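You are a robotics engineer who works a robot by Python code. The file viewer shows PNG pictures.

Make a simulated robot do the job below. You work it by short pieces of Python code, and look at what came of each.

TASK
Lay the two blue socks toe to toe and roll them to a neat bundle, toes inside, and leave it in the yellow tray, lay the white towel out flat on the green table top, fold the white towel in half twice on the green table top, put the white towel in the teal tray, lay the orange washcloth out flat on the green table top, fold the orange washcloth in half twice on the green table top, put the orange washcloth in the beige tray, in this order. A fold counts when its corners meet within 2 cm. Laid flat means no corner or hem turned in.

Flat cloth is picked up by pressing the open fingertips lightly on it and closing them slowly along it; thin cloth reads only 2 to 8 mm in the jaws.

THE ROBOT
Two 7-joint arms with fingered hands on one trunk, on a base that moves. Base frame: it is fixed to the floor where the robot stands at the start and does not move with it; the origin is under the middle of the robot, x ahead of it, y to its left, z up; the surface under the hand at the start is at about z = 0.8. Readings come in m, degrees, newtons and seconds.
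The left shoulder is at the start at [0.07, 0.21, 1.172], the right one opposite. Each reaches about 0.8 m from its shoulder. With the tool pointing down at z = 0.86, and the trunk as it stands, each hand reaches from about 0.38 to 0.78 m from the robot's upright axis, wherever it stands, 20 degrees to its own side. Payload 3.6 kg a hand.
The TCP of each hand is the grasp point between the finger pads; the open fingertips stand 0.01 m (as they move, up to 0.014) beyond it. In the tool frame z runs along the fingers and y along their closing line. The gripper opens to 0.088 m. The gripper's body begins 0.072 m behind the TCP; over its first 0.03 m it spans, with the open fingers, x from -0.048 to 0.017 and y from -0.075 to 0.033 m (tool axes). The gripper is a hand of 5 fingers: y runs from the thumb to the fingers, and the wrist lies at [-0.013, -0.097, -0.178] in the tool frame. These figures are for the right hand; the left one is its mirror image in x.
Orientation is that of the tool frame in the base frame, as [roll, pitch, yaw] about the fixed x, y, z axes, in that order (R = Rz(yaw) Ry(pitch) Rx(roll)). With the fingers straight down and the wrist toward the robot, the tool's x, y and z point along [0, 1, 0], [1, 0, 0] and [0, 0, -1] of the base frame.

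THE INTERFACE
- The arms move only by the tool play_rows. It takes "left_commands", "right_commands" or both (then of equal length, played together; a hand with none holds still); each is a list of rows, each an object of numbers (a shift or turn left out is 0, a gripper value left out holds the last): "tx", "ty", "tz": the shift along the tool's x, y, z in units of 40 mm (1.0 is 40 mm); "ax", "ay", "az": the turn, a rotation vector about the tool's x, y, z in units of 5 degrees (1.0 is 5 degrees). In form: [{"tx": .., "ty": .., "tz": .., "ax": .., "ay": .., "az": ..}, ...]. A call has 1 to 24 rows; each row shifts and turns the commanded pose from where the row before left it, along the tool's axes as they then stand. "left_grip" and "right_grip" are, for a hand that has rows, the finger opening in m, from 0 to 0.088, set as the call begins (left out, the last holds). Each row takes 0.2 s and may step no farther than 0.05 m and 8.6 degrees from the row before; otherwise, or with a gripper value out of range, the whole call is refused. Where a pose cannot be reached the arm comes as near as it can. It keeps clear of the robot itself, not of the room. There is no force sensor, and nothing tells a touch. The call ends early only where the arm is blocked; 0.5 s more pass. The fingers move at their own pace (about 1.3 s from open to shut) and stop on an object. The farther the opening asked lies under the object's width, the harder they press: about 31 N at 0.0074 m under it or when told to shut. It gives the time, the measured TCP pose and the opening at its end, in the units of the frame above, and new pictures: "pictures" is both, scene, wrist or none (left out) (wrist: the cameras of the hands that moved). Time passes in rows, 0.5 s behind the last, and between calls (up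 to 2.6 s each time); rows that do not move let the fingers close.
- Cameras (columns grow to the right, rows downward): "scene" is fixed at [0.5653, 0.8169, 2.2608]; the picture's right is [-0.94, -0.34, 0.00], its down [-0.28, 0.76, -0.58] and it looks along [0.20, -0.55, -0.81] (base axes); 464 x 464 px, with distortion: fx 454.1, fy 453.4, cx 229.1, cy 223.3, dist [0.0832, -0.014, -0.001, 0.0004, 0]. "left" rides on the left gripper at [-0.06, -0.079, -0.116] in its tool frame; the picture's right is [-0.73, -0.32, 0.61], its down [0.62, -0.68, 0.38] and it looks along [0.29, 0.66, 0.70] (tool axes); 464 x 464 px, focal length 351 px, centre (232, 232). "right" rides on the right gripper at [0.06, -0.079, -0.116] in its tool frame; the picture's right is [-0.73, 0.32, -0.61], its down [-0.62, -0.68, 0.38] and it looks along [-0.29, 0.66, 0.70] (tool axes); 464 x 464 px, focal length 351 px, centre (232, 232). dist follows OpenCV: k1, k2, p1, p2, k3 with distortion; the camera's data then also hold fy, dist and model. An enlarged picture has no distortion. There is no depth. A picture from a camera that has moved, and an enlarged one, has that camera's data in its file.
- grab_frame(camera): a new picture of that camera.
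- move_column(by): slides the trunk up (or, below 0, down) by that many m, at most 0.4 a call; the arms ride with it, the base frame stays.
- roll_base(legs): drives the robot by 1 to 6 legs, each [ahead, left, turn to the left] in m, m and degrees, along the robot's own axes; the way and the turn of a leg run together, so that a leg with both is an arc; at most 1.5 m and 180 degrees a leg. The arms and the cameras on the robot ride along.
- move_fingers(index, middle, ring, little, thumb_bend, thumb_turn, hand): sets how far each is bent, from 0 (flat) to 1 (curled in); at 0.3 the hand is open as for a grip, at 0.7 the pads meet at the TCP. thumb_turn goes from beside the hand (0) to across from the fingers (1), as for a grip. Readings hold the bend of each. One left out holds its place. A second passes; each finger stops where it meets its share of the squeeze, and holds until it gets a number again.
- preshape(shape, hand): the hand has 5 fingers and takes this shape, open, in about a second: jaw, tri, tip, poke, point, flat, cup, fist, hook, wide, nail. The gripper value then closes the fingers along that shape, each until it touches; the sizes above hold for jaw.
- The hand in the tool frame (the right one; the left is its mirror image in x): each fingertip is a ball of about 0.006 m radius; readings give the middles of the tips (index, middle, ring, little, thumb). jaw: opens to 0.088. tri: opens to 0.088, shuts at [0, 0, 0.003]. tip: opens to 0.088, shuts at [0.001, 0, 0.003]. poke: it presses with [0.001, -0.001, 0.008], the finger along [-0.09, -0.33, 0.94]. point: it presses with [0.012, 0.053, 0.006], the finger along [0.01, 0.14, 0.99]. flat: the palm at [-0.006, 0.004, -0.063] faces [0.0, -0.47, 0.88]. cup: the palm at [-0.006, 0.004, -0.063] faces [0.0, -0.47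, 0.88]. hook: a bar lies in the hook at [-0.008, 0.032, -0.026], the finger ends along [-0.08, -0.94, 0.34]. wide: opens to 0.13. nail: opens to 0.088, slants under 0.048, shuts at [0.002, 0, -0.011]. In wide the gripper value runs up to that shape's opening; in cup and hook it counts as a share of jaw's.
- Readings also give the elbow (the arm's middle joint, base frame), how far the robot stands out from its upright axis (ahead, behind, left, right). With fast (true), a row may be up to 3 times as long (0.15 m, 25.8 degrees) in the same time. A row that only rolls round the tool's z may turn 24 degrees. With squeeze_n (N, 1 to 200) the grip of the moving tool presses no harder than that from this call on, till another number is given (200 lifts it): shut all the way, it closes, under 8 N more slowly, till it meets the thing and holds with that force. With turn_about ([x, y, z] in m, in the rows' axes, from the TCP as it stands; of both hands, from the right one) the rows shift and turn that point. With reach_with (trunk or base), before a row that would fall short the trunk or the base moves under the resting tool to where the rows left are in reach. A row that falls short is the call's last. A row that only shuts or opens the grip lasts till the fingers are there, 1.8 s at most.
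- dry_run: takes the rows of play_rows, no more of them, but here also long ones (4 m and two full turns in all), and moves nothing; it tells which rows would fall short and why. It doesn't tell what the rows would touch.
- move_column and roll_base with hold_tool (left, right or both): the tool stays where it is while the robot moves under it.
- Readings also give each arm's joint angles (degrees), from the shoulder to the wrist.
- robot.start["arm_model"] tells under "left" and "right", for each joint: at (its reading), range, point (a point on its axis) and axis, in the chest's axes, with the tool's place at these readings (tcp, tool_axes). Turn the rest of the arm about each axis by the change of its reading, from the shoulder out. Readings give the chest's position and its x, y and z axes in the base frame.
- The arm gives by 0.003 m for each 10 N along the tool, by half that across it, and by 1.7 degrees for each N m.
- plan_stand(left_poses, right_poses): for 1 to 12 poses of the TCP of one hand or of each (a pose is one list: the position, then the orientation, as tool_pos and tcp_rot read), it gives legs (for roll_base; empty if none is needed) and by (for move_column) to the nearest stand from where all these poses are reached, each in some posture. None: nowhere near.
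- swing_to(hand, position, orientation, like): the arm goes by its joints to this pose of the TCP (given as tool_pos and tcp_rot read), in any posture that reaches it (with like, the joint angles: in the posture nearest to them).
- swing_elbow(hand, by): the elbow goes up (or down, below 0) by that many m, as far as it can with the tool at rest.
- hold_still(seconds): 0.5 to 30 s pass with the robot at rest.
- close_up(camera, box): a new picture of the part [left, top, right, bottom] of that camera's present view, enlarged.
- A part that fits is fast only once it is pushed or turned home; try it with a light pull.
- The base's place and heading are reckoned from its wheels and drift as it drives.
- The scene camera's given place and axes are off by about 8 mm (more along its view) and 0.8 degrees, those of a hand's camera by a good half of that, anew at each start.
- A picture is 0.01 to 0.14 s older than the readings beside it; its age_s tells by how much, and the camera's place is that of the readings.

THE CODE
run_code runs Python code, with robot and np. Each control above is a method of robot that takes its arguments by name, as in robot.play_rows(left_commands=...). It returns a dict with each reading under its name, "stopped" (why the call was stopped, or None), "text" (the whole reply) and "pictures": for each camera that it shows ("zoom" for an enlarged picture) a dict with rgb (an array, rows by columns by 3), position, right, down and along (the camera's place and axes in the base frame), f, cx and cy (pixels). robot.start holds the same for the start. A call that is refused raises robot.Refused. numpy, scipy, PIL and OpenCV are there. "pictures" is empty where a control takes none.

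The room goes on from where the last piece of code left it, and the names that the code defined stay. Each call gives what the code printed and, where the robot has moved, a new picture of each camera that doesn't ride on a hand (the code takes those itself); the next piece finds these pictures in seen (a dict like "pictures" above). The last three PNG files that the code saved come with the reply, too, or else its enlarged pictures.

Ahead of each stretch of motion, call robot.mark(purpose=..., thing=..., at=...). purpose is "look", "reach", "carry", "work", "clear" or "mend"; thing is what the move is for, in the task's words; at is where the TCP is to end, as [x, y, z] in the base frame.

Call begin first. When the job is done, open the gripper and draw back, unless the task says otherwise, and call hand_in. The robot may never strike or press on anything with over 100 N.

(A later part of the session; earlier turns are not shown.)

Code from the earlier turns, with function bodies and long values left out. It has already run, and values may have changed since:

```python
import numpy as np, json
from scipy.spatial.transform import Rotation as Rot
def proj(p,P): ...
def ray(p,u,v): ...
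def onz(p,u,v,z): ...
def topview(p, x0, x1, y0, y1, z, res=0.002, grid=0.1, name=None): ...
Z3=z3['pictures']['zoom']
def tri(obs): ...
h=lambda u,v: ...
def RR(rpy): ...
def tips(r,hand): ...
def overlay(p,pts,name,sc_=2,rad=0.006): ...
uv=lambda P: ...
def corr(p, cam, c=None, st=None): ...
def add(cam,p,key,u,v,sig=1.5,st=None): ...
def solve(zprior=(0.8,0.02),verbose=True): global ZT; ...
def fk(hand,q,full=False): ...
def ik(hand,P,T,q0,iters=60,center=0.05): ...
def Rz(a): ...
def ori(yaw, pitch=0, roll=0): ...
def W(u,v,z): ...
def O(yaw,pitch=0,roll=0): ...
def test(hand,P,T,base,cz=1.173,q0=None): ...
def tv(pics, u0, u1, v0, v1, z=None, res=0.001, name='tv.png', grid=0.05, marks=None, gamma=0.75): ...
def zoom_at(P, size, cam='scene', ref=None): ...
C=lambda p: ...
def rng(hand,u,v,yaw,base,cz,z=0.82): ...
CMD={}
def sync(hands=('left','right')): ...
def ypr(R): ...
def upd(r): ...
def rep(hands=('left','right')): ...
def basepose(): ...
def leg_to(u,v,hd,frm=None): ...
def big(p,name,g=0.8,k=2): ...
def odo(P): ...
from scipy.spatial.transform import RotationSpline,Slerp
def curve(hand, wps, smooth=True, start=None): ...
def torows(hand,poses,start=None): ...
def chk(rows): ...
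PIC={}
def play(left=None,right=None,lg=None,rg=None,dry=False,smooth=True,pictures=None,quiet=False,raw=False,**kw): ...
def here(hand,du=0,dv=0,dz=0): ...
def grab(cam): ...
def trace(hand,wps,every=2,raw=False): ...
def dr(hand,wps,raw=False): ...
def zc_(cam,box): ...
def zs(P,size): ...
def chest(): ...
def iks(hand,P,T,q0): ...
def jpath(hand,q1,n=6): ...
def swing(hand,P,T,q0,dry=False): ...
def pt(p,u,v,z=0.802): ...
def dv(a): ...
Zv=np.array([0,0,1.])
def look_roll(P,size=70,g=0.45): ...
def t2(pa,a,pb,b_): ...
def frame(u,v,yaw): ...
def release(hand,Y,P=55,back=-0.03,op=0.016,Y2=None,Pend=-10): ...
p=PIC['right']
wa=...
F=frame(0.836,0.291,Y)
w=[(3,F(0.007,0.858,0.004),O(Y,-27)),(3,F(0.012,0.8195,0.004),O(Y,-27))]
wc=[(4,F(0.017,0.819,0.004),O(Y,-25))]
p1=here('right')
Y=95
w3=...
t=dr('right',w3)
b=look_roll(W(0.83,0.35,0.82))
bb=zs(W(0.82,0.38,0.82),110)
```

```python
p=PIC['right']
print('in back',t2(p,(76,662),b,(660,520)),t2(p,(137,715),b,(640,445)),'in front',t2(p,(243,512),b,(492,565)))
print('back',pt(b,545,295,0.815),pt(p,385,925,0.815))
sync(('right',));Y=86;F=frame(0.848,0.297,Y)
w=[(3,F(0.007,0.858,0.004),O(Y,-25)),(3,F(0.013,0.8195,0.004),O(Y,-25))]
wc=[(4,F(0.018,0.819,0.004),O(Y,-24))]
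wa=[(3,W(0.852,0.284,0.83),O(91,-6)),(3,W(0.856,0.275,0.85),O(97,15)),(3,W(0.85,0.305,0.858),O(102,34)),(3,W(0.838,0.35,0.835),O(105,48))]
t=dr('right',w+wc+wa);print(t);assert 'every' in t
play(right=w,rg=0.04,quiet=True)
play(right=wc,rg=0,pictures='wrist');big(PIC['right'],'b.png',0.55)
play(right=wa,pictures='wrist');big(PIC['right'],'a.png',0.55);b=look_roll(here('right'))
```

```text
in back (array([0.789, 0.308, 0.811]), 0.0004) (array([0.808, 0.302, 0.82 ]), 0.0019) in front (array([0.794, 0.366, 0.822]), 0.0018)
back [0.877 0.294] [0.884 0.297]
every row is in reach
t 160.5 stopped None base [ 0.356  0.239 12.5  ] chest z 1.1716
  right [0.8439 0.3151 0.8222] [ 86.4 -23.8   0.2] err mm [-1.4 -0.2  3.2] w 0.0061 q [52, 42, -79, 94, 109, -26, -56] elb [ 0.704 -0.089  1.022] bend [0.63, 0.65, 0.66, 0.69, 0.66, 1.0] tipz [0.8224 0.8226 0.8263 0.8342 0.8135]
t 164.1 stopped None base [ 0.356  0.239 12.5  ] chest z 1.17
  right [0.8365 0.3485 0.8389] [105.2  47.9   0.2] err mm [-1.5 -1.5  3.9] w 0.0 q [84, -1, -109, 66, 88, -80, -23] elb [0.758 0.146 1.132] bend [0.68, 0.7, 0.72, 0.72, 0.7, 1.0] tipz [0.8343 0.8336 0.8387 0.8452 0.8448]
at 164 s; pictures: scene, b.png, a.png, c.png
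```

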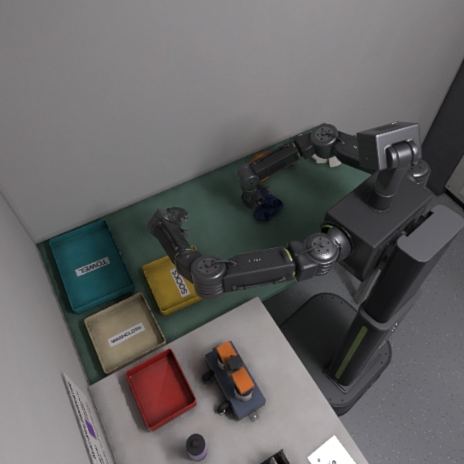

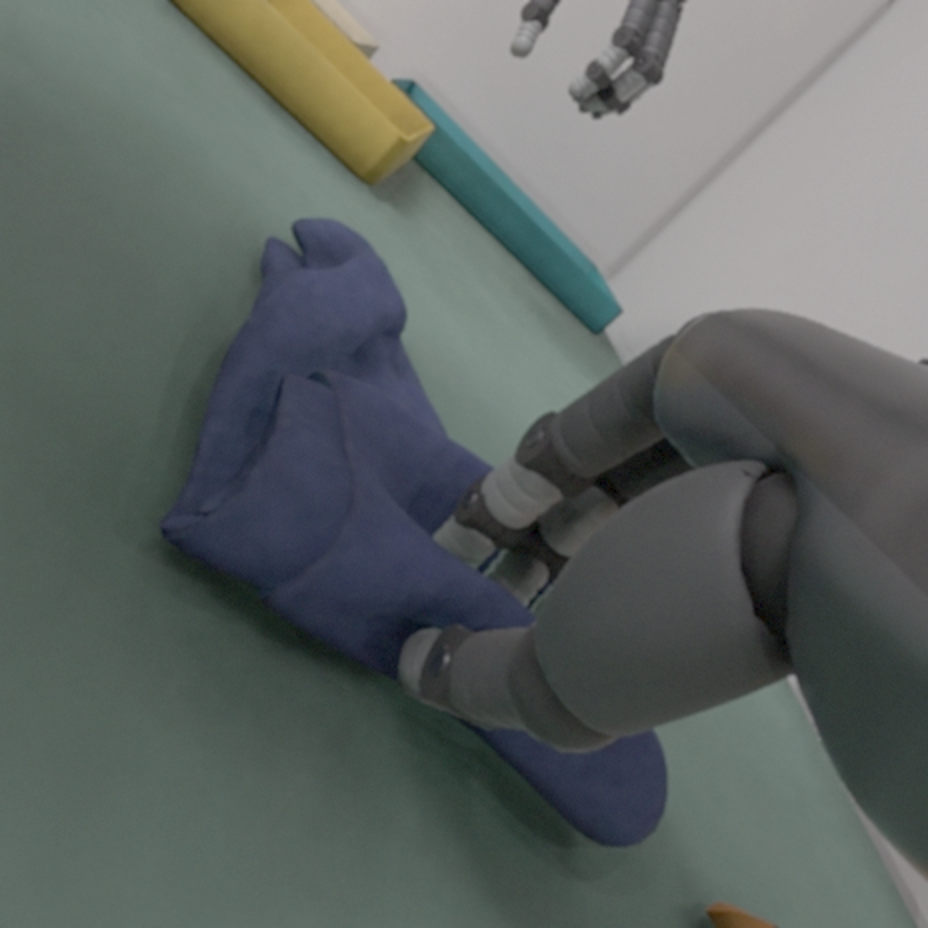

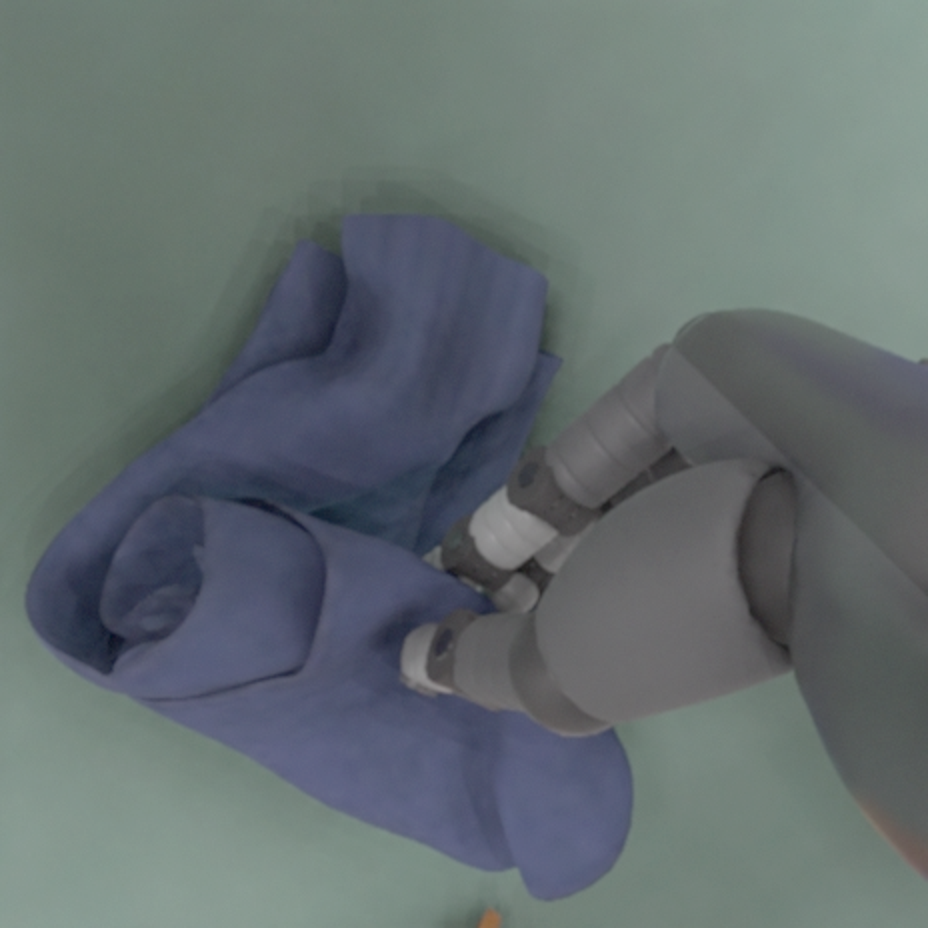

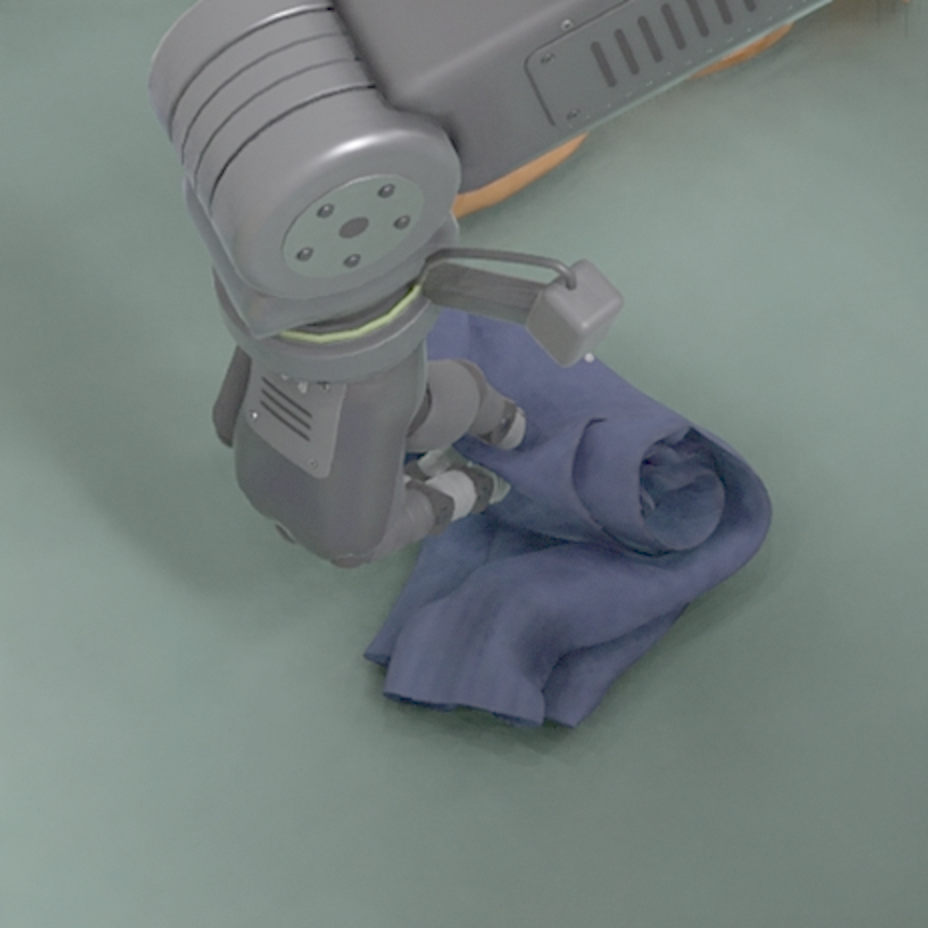

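```python
sync(('right',));p1=here('right');Y=105
w3=[(2,p1-0.002*Zv+0.005*dv(Y),O(Y,46)),(2,p1+0.022*dv(Y)+0.016*Zv,O(Y,36)),(3,p1+0.01*dv(Y)+0.047*Zv,O(Y,14)),(4,p1-0.035*dv(Y)+0.046*Zv,O(Y,-18))]
t=dr('right',w3);print(t);assert 'every' in t
play(right=w3,rg=0.018,pictures='wrist');big(PIC['right'],'a.png',0.55);b=look_roll(W(0.83,0.35,0.82))
bb=zs(W(0.82,0.35,0.82),100);tv([bb],0.72,0.96,0.22,0.50,res=0.0004,name='b.png',grid=0.02,gamma=0.5);
```

```text
every row is in reach
t 166.9 stopped None base [ 0.356  0.239 12.5  ] chest z 1.1752
  right [0.8467 0.3148 0.8834] [105.2 -17.9   0. ] err mm [ 1.2  0.1 -1.5] w 0.0198 q [65, 39, -80, 89, 119, -48, -65] elb [ 0.737 -0.068  1.066] bend [0.62, 0.62, 0.61, 0.62, 0.61, 1.0] tipz [0.8851 0.8853 0.8886 0.8974 0.877 ]
at 167 s; pictures: scene, a.png, c.png, b.png
```

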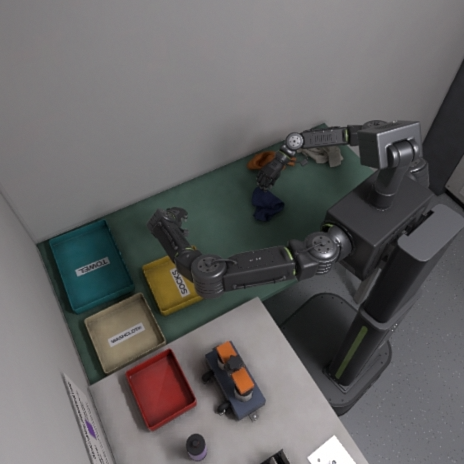

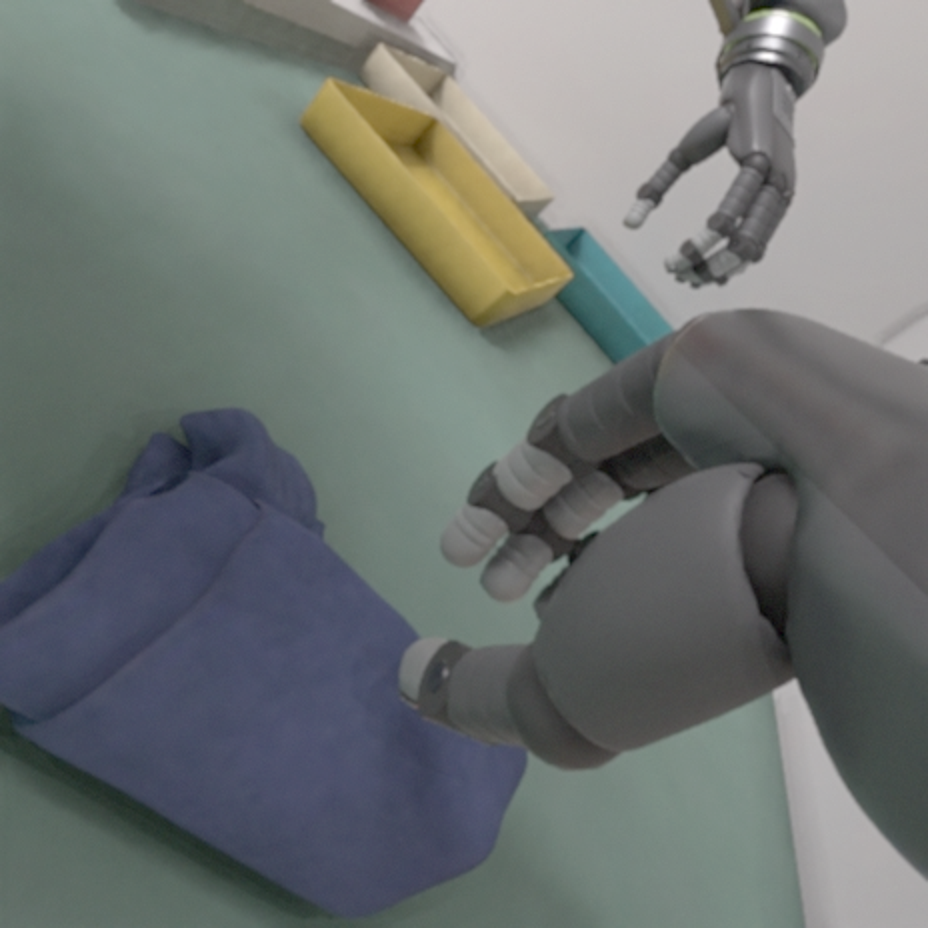

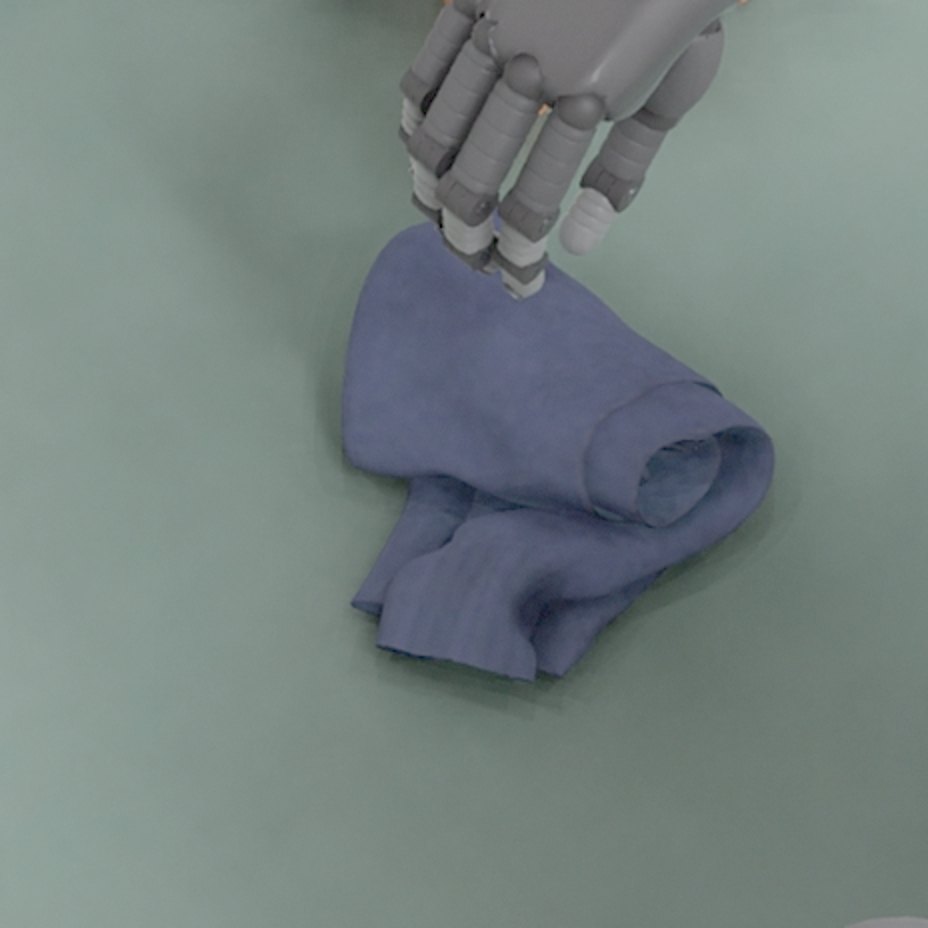

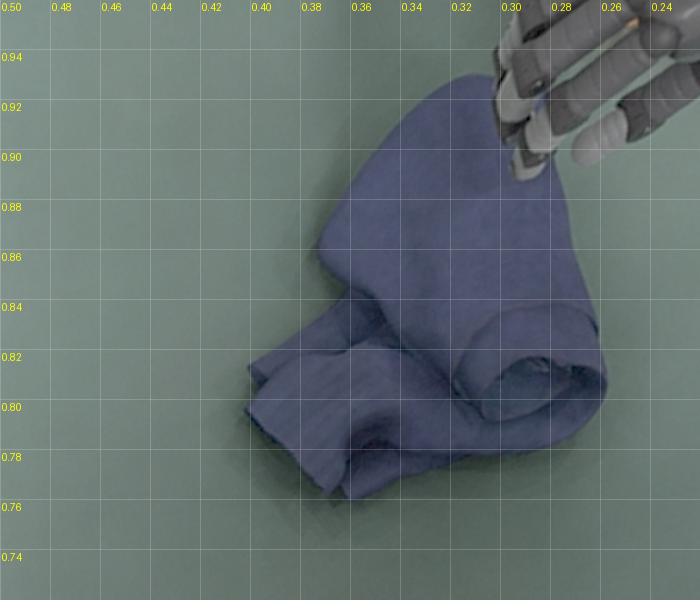

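```python
p=PIC['right']
print('in back',t2(p,(15,730),b,(722,393)),'in top',t2(p,(260,505),b,(585,470)))
print('back',pt(b,630,328,0.815),pt(b,550,262,0.815),pt(p,200,838,0.815),pt(p,330,910,0.815))
sync(('right',));Y=108;F=frame(0.84,0.279,Y)
w=[(3,F(0.007,0.862,0.004),O(Y,-25)),(3,F(0.014,0.820,0.004),O(Y,-25))]
wc=[(4,F(0.019,0.8195,0.004),O(Y,-24))]
wa=[(3,W(0.838,0.283,0.832),O(111,-6)),(3,W(0.839,0.281,0.853),O(114,15)),(3,W(0.83,0.308,0.86),O(117,34)),(3,W(0.812,0.35,0.837),O(118,48))]
t=dr('right',w+wc+wa);print(t);assert 'every' in t
play(right=w,rg=0.042,quiet=True)
play(right=wc,rg=0,pictures='wrist');big(PIC['right'],'b.png',0.55)
play(right=wa,pictures='wrist');big(PIC['right'],'a.png',0.55);b=look_roll(here('right'))
```

```text
in back (array([0.806, 0.272, 0.827]), 0.0039) in top (array([0.796, 0.335, 0.846]), 0.0025)
back [0.853 0.278] [0.887 0.286] [0.845 0.286] [0.88  0.296]
every row is in reach
t 170.1 stopped None base [ 0.356  0.239 12.5  ] chest z 1.1717
  right [0.83   0.2975 0.8225] [ 1.08e+02 -2.40e+01 -1.00e-01] err mm [-0.4  1.6  3. ] w 0.01 q [53, 39, -76, 83, 126, -50, -83] elb [ 0.711 -0.073  1.025] bend [0.61, 0.62, 0.65, 0.69, 0.65, 1.0] tipz [0.8247 0.8234 0.8263 0.8346 0.8119]
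t 173.7 stopped None base [ 0.356  0.239 12.5  ] chest z 1.1727
  right [0.8104 0.351  0.8372] [117.7  48.1  -0.2] err mm [-1.6  1.   0.2] w 0.0041 q [88, -1, -115, 77, 88, -75, -25] elb [0.76  0.146 1.151] bend [0.67, 0.68, 0.7, 0.71, 0.68, 1.0] tipz [0.8292 0.8293 0.8325 0.8409 0.8442]
at 174 s; pictures: scene, b.png, a.png, c.png
```

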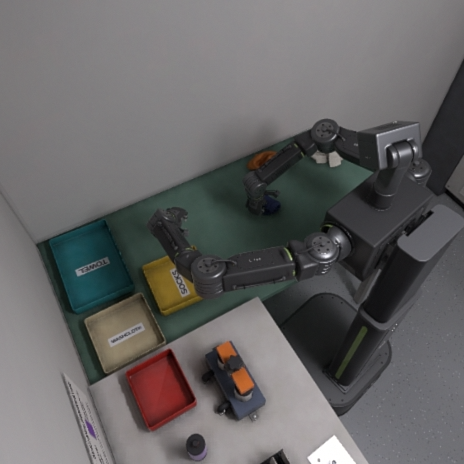

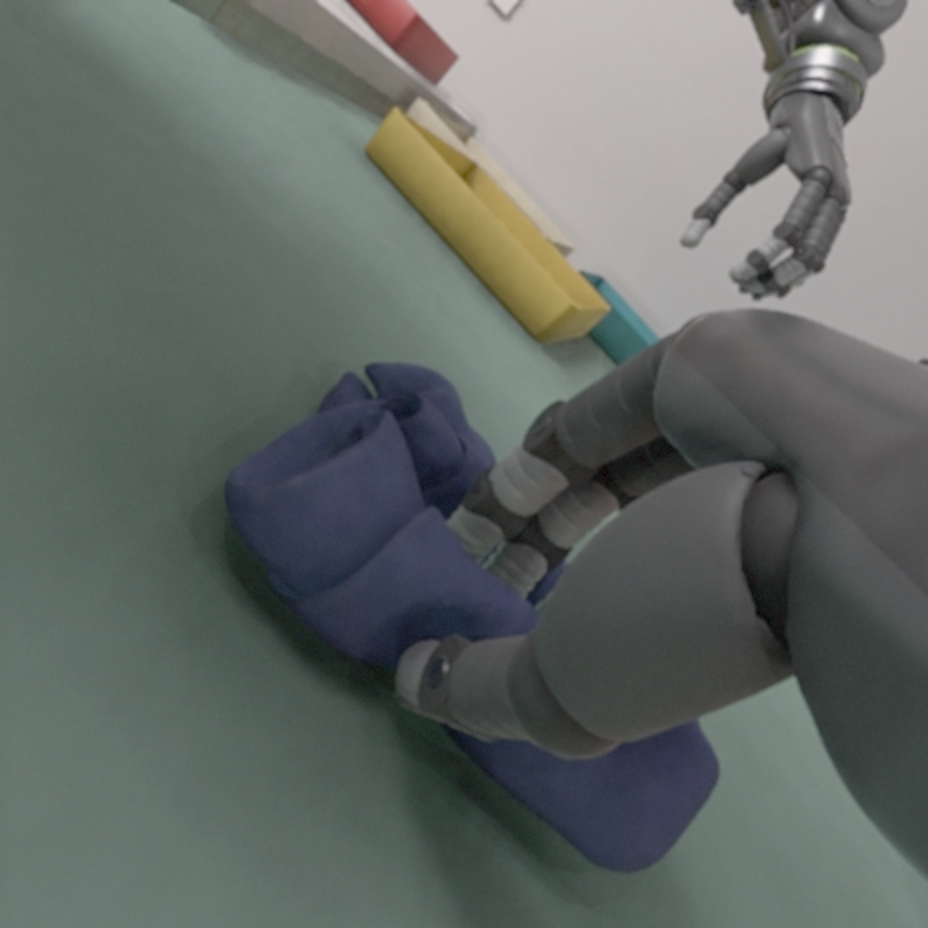

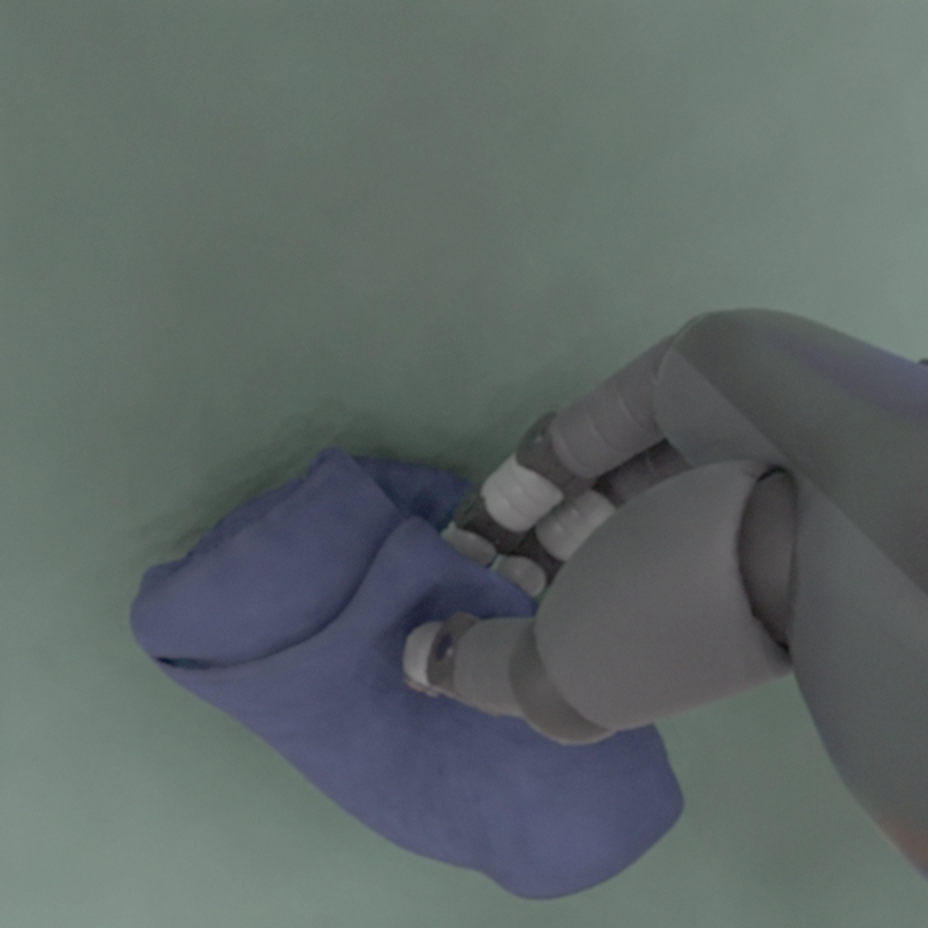

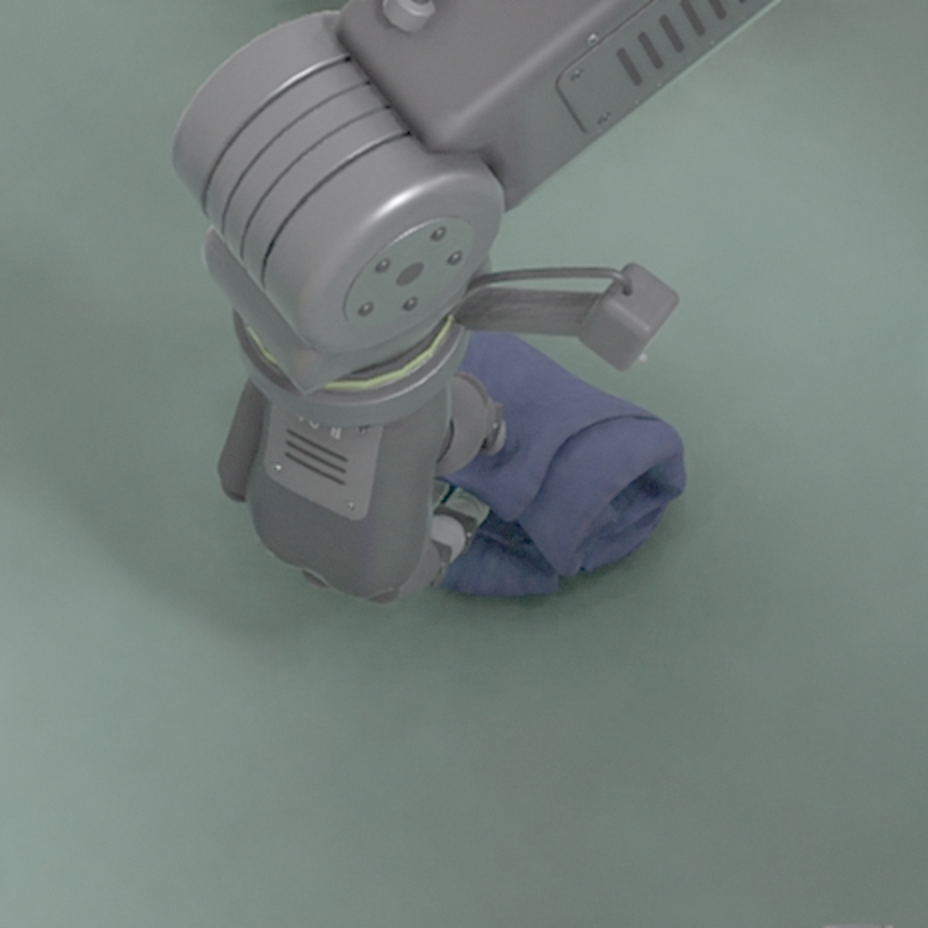

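```python
Y=118
play(right=[(2,here('right')+0.013*dv(Y)-0.004*Zv,O(Y,48))],quiet=True)
robot.mark(purpose='clear',thing='sock roll',at=W(0.80,0.10,0.93).tolist())
p1=here('right')
w3=[(2,p1+0.002*Zv+0.003*dv(Y),O(Y,47)),(2,p1+0.022*dv(Y)+0.018*Zv,O(Y,38)),(3,p1+0.01*dv(Y)+0.06*Zv,O(Y-5,17)),(7,W(0.80,0.12,0.93),O(80,-10))]
t=dr('right',w3);print(t);assert 'every' in t
play(right=w3,rg=0.022,pictures='wrist');big(PIC['right'],'a.png',0.55);b=look_roll(W(0.82,0.34,0.82),55)
bb=zs(W(0.82,0.35,0.82),100);tv([bb],0.72,0.96,0.22,0.50,res=0.0004,name='b.png',grid=0.02,gamma=0.5);
```

```text
every row is in reach
Traceback (most recent call last):
  File "code75", line 8, in <module>
    play(right=w3,rg=0.022,pictures='wrist');big(PIC['right'],'a.png',0.55);b=look_roll(W(0.82,0.34,0.82),55)
    ~~~~^^^^^^^^^^^^^^^^^^^^^^^^^^^^^^^^^^^^
  File "code12", line 45, in play
    r=upd(robot.play_rows(**a,**kw))
          ~~~~~~~~~~~~~~~^^^^^^^^^^
Refused: row 13 steps farther than a row can; nothing moved
at 175 s; pictures: scene
```

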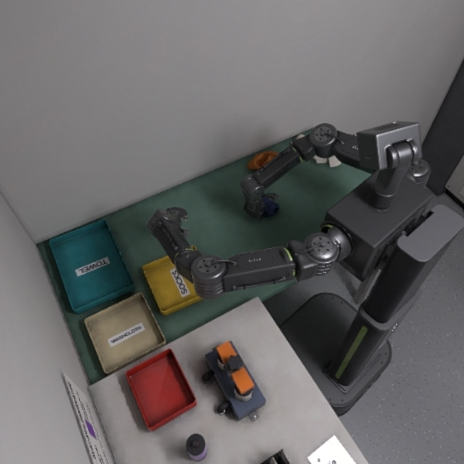

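```python
def resample(ps,lin=0.048,ang=8.3):
    n=len(next(iter(ps.values())));full={hd:[CMD[hd]]+ps[hd] for hd in ps}
    cost=np.ones(n)
    for hd,f in full.items():
        for i in range(n):
            cost[i]=max(cost[i],np.linalg.norm(f[i+1][0]-f[i][0])/lin,np.degrees(Rot.from_matrix(f[i][1].T@f[i+1][1]).magnitude())/ang)
    if cost.max()<=1.03: return ps
    T=np.r_[0,np.cumsum(cost)];m=int(np.ceil(T[-1]));tt=np.interp(np.arange(1,m+1)*T[-1]/m,T,np.arange(n+1));out={}
    for hd,f in full.items():
        P=np.array([x[0] for x in f]);Rs=Slerp(np.arange(n+1),Rot.from_matrix(np.array([x[1] for x in f])))(np.clip(tt,0,n)).as_matrix()
        out[hd]=list(zip(np.stack([np.interp(tt,np.arange(n+1),P[:,k]) for k in range(3)],1),Rs))
    return out
def play(left=None,right=None,lg=None,rg=None,dry=False,smooth=True,pictures=None,quiet=False,raw=False,check=True,**kw):
    ps={}
    for hd,w in(('left',left),('right',right)):
        if w is not None: ps[hd]=list(w) if raw else curve(hd,w,smooth)
    n=max(len(p) for p in ps.values())
    for hd in ps: ps[hd]+= [ps[hd][-1]]*(n-len(ps[hd]))
    if not kw.get('fast'): ps=resample(ps)
    n=len(next(iter(ps.values())))
    rows={hd:torows(hd,ps[hd]) for hd in ps}
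    if dry or check:
        idx=np.unique(np.linspace(0,n-1,min(n,24)).round().astype(int))
        t=robot.dry_run(**{hd+'_commands':torows(hd,[ps[hd][i] for i in idx]) for hd in ps})['text']
        t='\n'.join(l for l in t.split('\n') if 'fingertips' not in l)
        if dry: print(n,'rows:',t);return 'every row' in t
        if 'every row' not in t: raise RuntimeError('not played: '+t)
    for i in range(0,n,24):
        a={hd+'_commands':rows[hd][i:i+24] for hd in rows}
        if i==0:
            if lg is not None:a['left_grip']=lg
            if rg is not None:a['right_grip']=rg
        if pictures and i+24>=n:a['pictures']=pictures
        r=upd(robot.play_rows(**a,**kw))
        for hd in ps: CMD[hd]=ps[hd][min(n,i+24)-1]
        bad=r['stopped'] or any(np.linalg.norm(np.array(r[hd+'_tool_pos'])-CMD[hd][0])>0.015 for hd in ps)
        if bad:
            print('!!!',r['text']);rep(tuple(ps));raise RuntimeError('short')
    for k,p in r['pictures'].items(): PIC[k]=corr(p,k)
    if not quiet:rep(tuple(ps))
    return r
play(right=w3,rg=0.022,pictures='wrist');big(PIC['right'],'a.png',0.55);b=look_roll(W(0.82,0.34,0.82),55)
bb=zs(W(0.82,0.35,0.82),100);tv([bb],0.72,0.96,0.22,0.50,res=0.0004,name='b.png',grid=0.02,gamma=0.5);
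```

```text
t 178.9 stopped None base [ 0.356  0.239 12.5  ] chest z 1.1723
  right [0.8008 0.119  0.9306] [ 80.  -10.1  -0.1] err mm [ 0.8 -1.   0.6] w 0.0221 q [75, 81, -91, 124, 108, -38, -41] elb [ 0.606 -0.229  1.15 ] bend [0.6, 0.6, 0.6, 0.6, 0.6, 1.0] tipz [0.9304 0.9303 0.9335 0.944  0.9245]
at 179 s; pictures: scene, a.png, c.png, b.png
```

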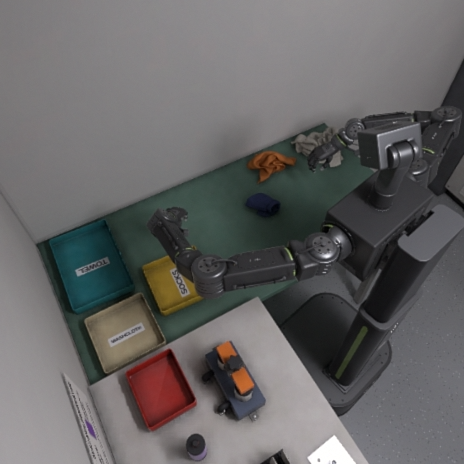

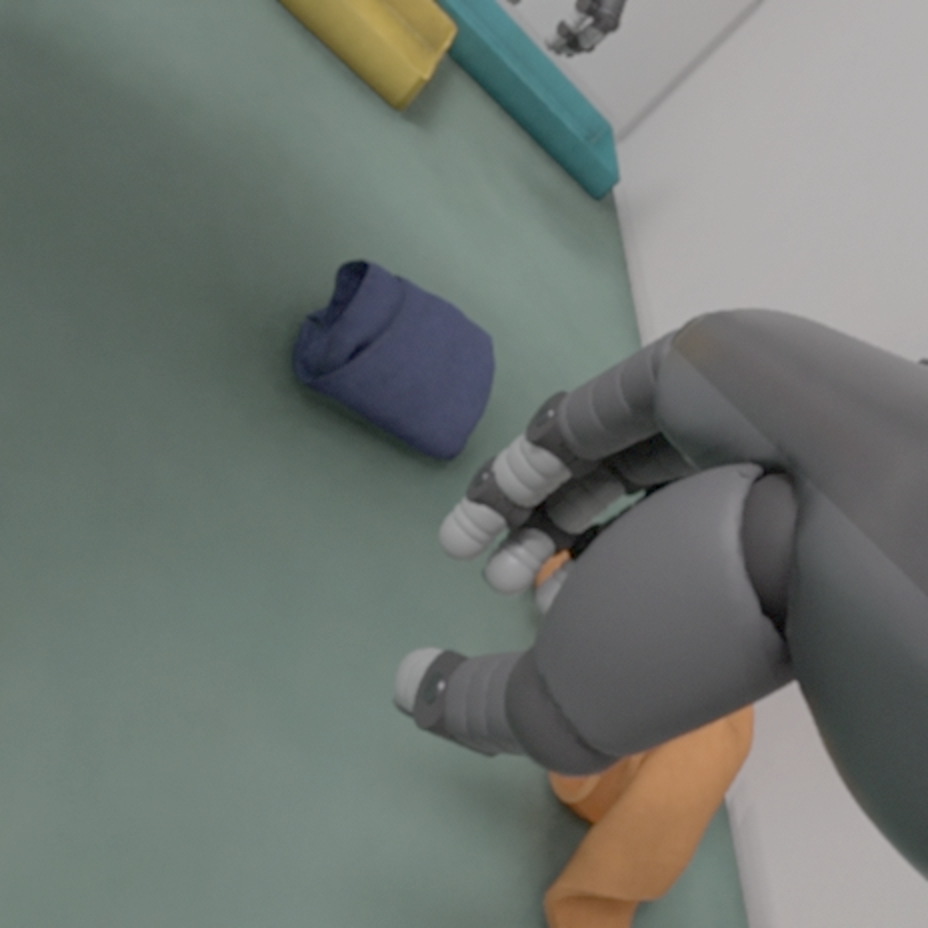

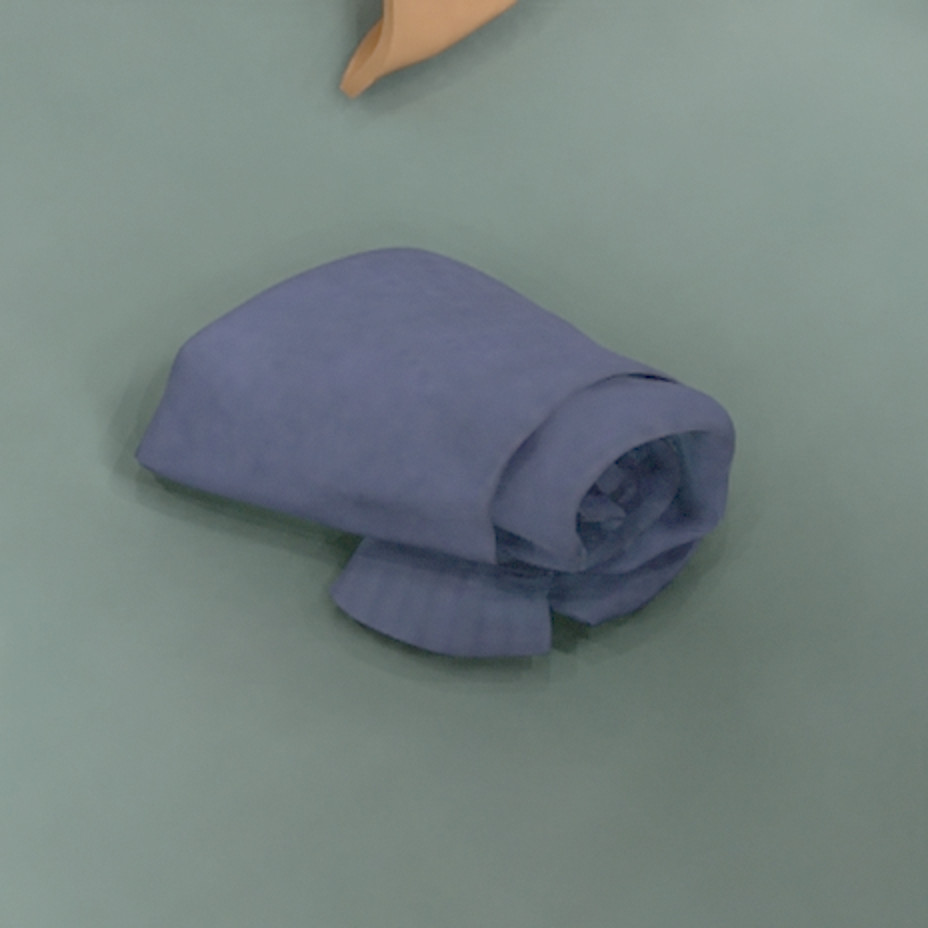

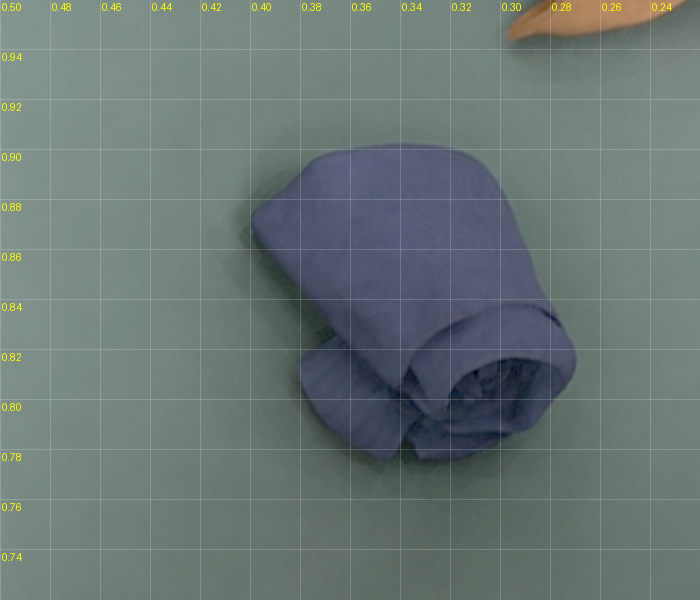

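```python
Z3c=C(Z3)
TR={'yellow':[uv(onz(Z3c,u,v,0.837)) for u,v in [(380,107),(257,154),(305,261),(431,206)]],
    'teal':[uv(onz(Z3c,u,v,0.833)) for u,v in [(170,46),(44,93),(101,256),(240,196)]],
    'beige':[uv(onz(Z3c,u,v,0.835)) for u,v in [(256,216),(124,278),(176,402),(313,327)]]}
for k,v in TR.items():print(k,np.array(v)[:,:2].tolist(),np.mean(v,0).round(3))
sync(('left',));Y=-60;G=W(0.816,0.333,0)
robot.mark(purpose='reach',thing='sock roll',at=(G+0.81*Zv).tolist())
w=[(8,G+0.885*Zv+0.01*dv(120),O(Y,-3))]
trace('left',w+[(4,G+0.81*Zv,O(Y))],4)
play(left=w,lg=0.088,pictures='wrist')
overlay(PIC['left'],np.array([G+0.805*Zv+k*0.05*dv(Y) for k in(-1,1)]),'a.png')
```

```text
yellow [[0.777, 0.672], [0.794, 0.875], [0.596, 0.885], [0.584, 0.685]] [0.688 0.779 0.837]
teal [[1.058, 0.92], [1.07, 1.129], [0.751, 1.139], [0.742, 0.926]] [0.905 1.028 0.833]
beige [[0.698, 0.918], [0.7, 1.121], [0.496, 1.118], [0.501, 0.916]] [0.599 1.018 0.835]
4 [ 82.  52. -95. 109.  89. -40. -12.] 0.0 0.0 elb [0.532 0.726 1.138] wr [0.756 0.544 1.088]
8 [ 73.  36. -90. 106.  76. -44.  -3.] 0.0 0.0 elb [0.591 0.669 1.094] wr [0.769 0.44  1.057]
12 [ 63.  30. -89.  96.  70. -44.  -7.] 0.0 0.0 elb [0.593 0.642 1.047] wr [0.778 0.423 0.988]
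t 181.3 stopped None base [ 0.356  0.239 12.5  ] chest z 1.1728
  left [0.8109 0.3438 0.8857] [-59.9  -3.    0.2] err mm [-0.1  2.1  0.7] w 0.0825 q [99, 30, -123, 106, 87, -21, 3] elb [0.618 0.65  1.202] bend [0.3, 0.31, 0.3, 0.3, 0.34, 0.97] tipz [0.8862 0.8855 0.8887 0.9038 0.8823]
at 181 s; pictures: scene, a.png
```

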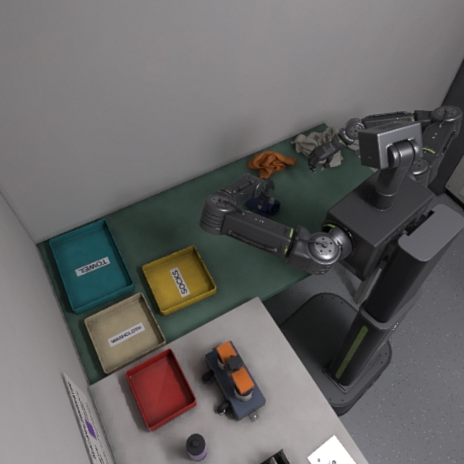

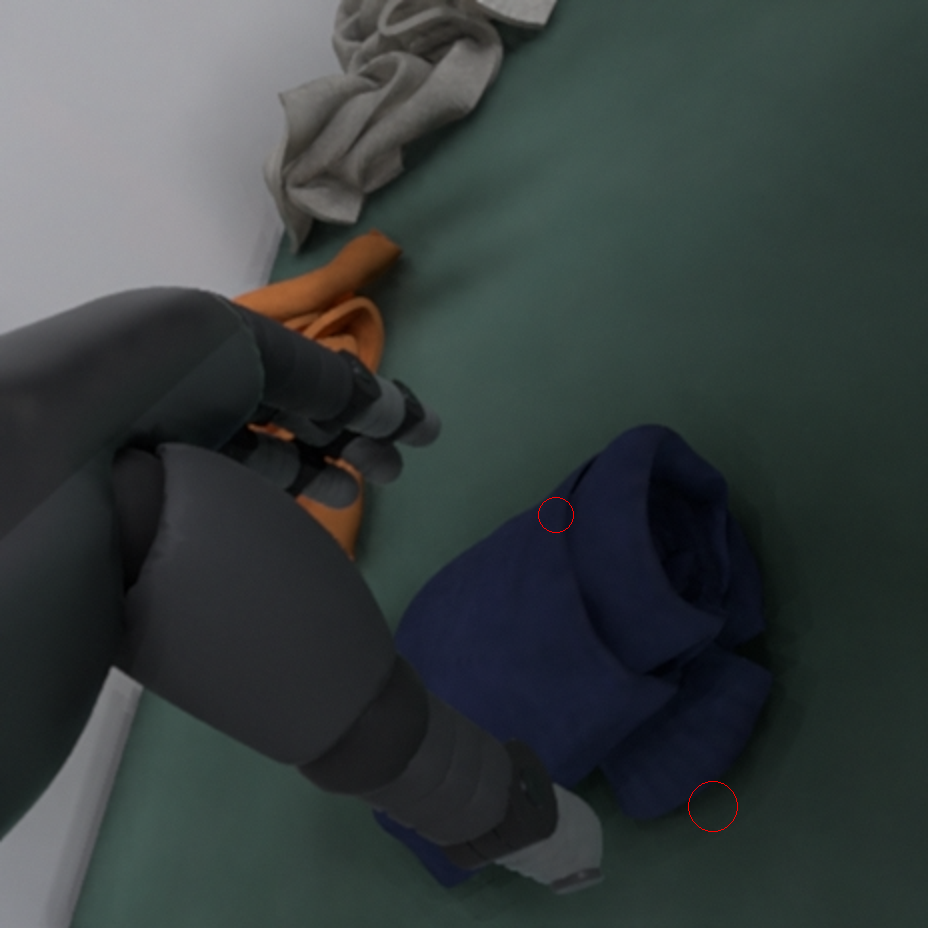

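```python
G=G+0.004*dv(30)
play(left=[(3,G+0.835*Zv,O(Y)),(2,G+0.8095*Zv,O(Y))],quiet=True)
play(left=[(5,G+0.8105*Zv,O(Y))],lg=0.026,squeeze_n=10,pictures='wrist');big(PIC['left'],'a.png',0.5)
robot.mark(purpose='carry',thing='sock roll',at=W(0.688,0.779,0.815).tolist())
play(left=[(4,G+0.89*Zv+W(-0.01,0.02,0),O(Y+2))],pictures='wrist');big(PIC['left'],'b.png',0.5)
big(grab('right'),'c.png',0.5)
```

```text
t 185.8 stopped None base [ 0.356  0.239 12.5  ] chest z 1.1742
  left [0.8192 0.3356 0.8122] [-59.7  -0.2   0.1] err mm [-0.2  0.6  1.7] w 0.0204 q [90, 24, -125, 96, 82, -18, 4] elb [0.637 0.621 1.158] bend [0.63, 0.63, 0.65, 0.66, 0.6, 1.0] tipz [0.809  0.8096 0.811  0.8227 0.8096]
t 187.3 stopped None base [ 0.356  0.239 12.5  ] chest z 1.1724
  left [0.8096 0.3557 0.8893] [-58.2  -0.2   0.2] err mm [ 0.1  0.7 -0.7] w 0.0187 q [101, 31, -124, 108, 86, -24, 6] elb [0.614 0.653 1.211] bend [0.63, 0.63, 0.67, 0.67, 0.61, 1.0] tipz [0.8861 0.8865 0.8884 0.8986 0.8867]
at 187 s; pictures: scene, a.png, b.png, c.png
```

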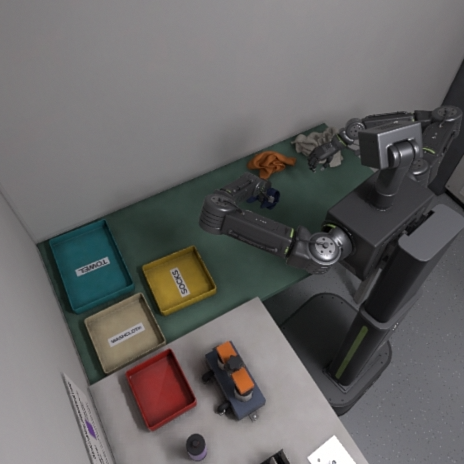

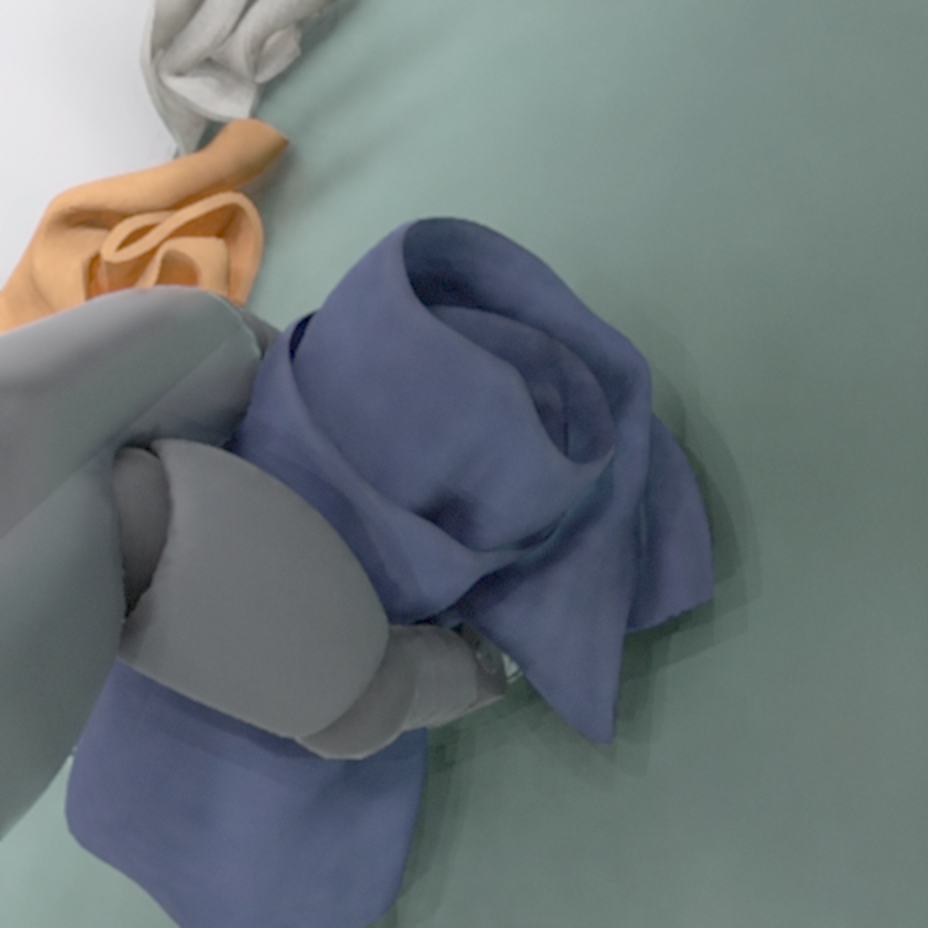

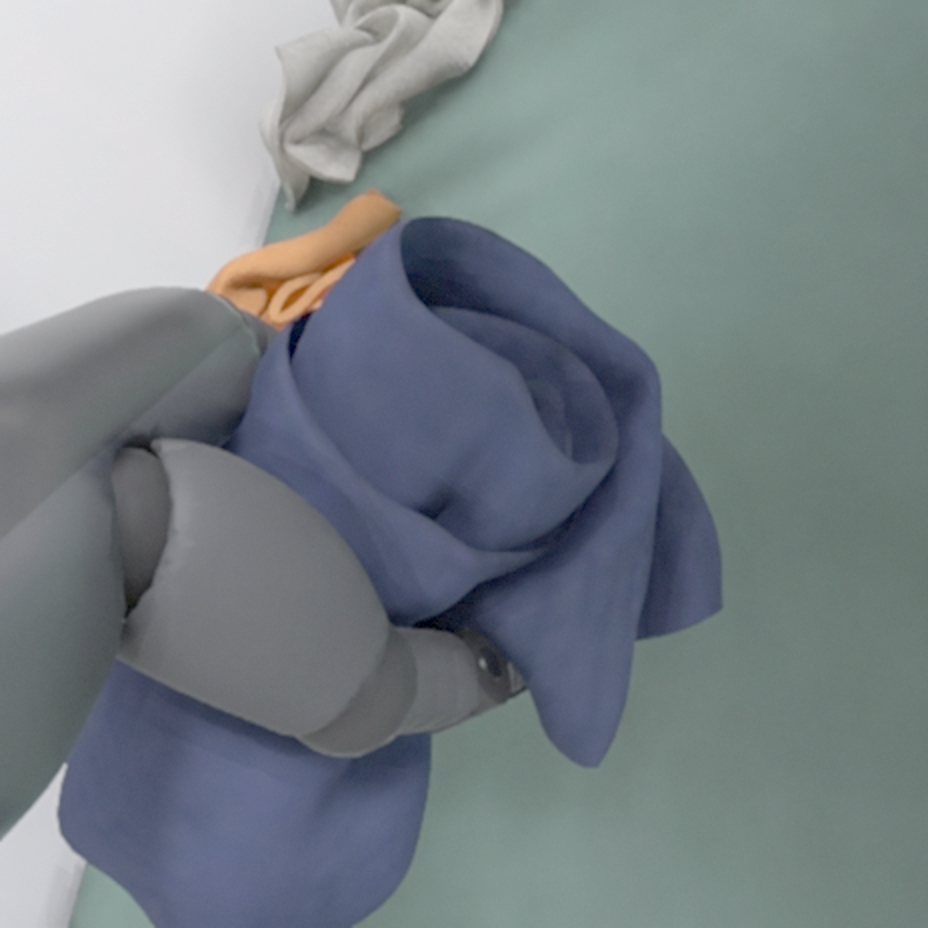

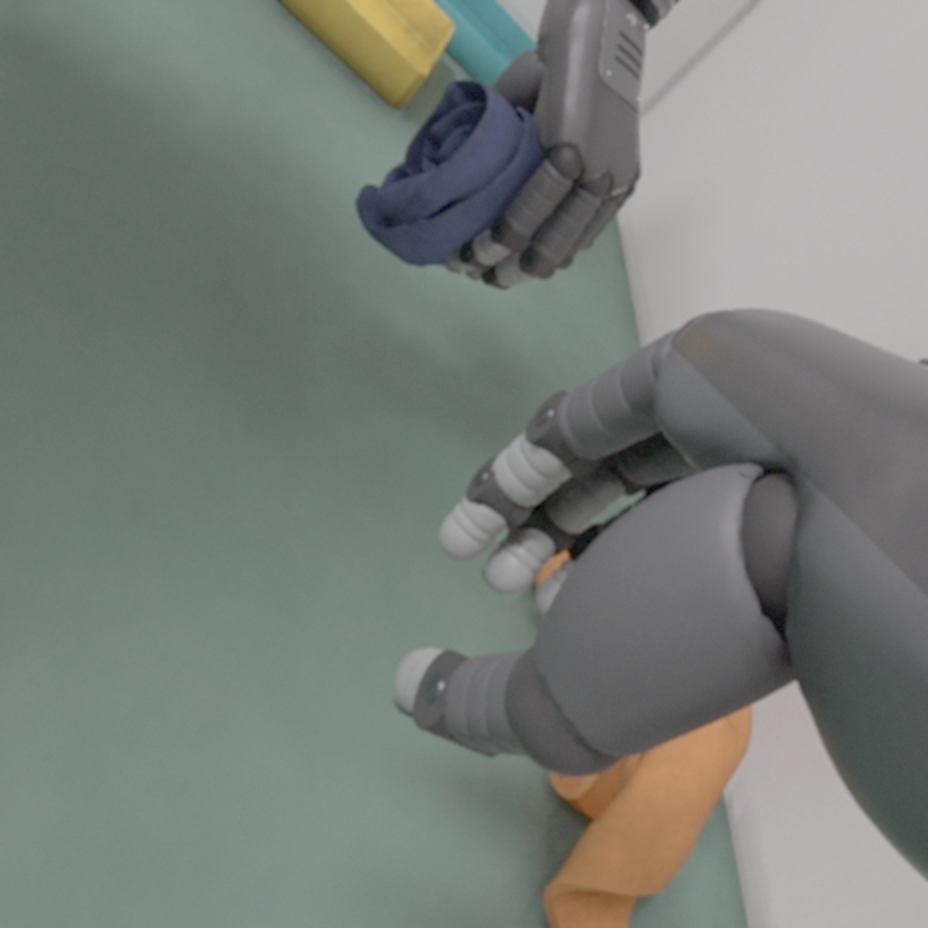

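```python
Y=-50;T=W(0.676,0.769,0)
w=[(5,W(0.745,0.57,0.91),O(-55,-4)),(5,T+0.89*Zv,O(Y,-8)),(4,T+0.82*Zv,O(Y,-10))]
trace('left',w,3)
play(left=w,pictures='wrist');big(PIC['left'],'a.png',0.5)
```

```text
3 [ 83.  61. -99. 113.  95. -40. -23.] 0.0 0.0 elb [0.491 0.745 1.146] wr [0.724 0.58  1.08 ]
6 [ 71.  79. -85. 107. 116. -47. -54.] 0.0 0.0 elb [0.394 0.766 1.146] wr [0.674 0.715 1.078]
9 [ 60.  87. -78.  87. 136. -58. -85.] 0.0 0.0 elb [0.353 0.766 1.154] wr [0.616 0.855 1.061]
12 [ 47.  84. -71.  81. 142. -58. -93.] 0.0 0.0 elb [0.36  0.765 1.141] wr [0.606 0.872 1.024]
t 191.5 stopped None base [ 0.356  0.239 12.5  ] chest z 1.1728
  left [0.6747 0.7724 0.8193] [-49.8  -9.9   0.3] err mm [-1.3  3.4 -0.7] w 0.0187 q [76, 80, -112, 75, 157, -53, -107] elb [0.382 0.767 1.143] bend [0.63, 0.63, 0.67, 0.67, 0.61, 1.0] tipz [0.8185 0.8188 0.8201 0.8303 0.8138]
at 192 s; pictures: scene, a.png
```

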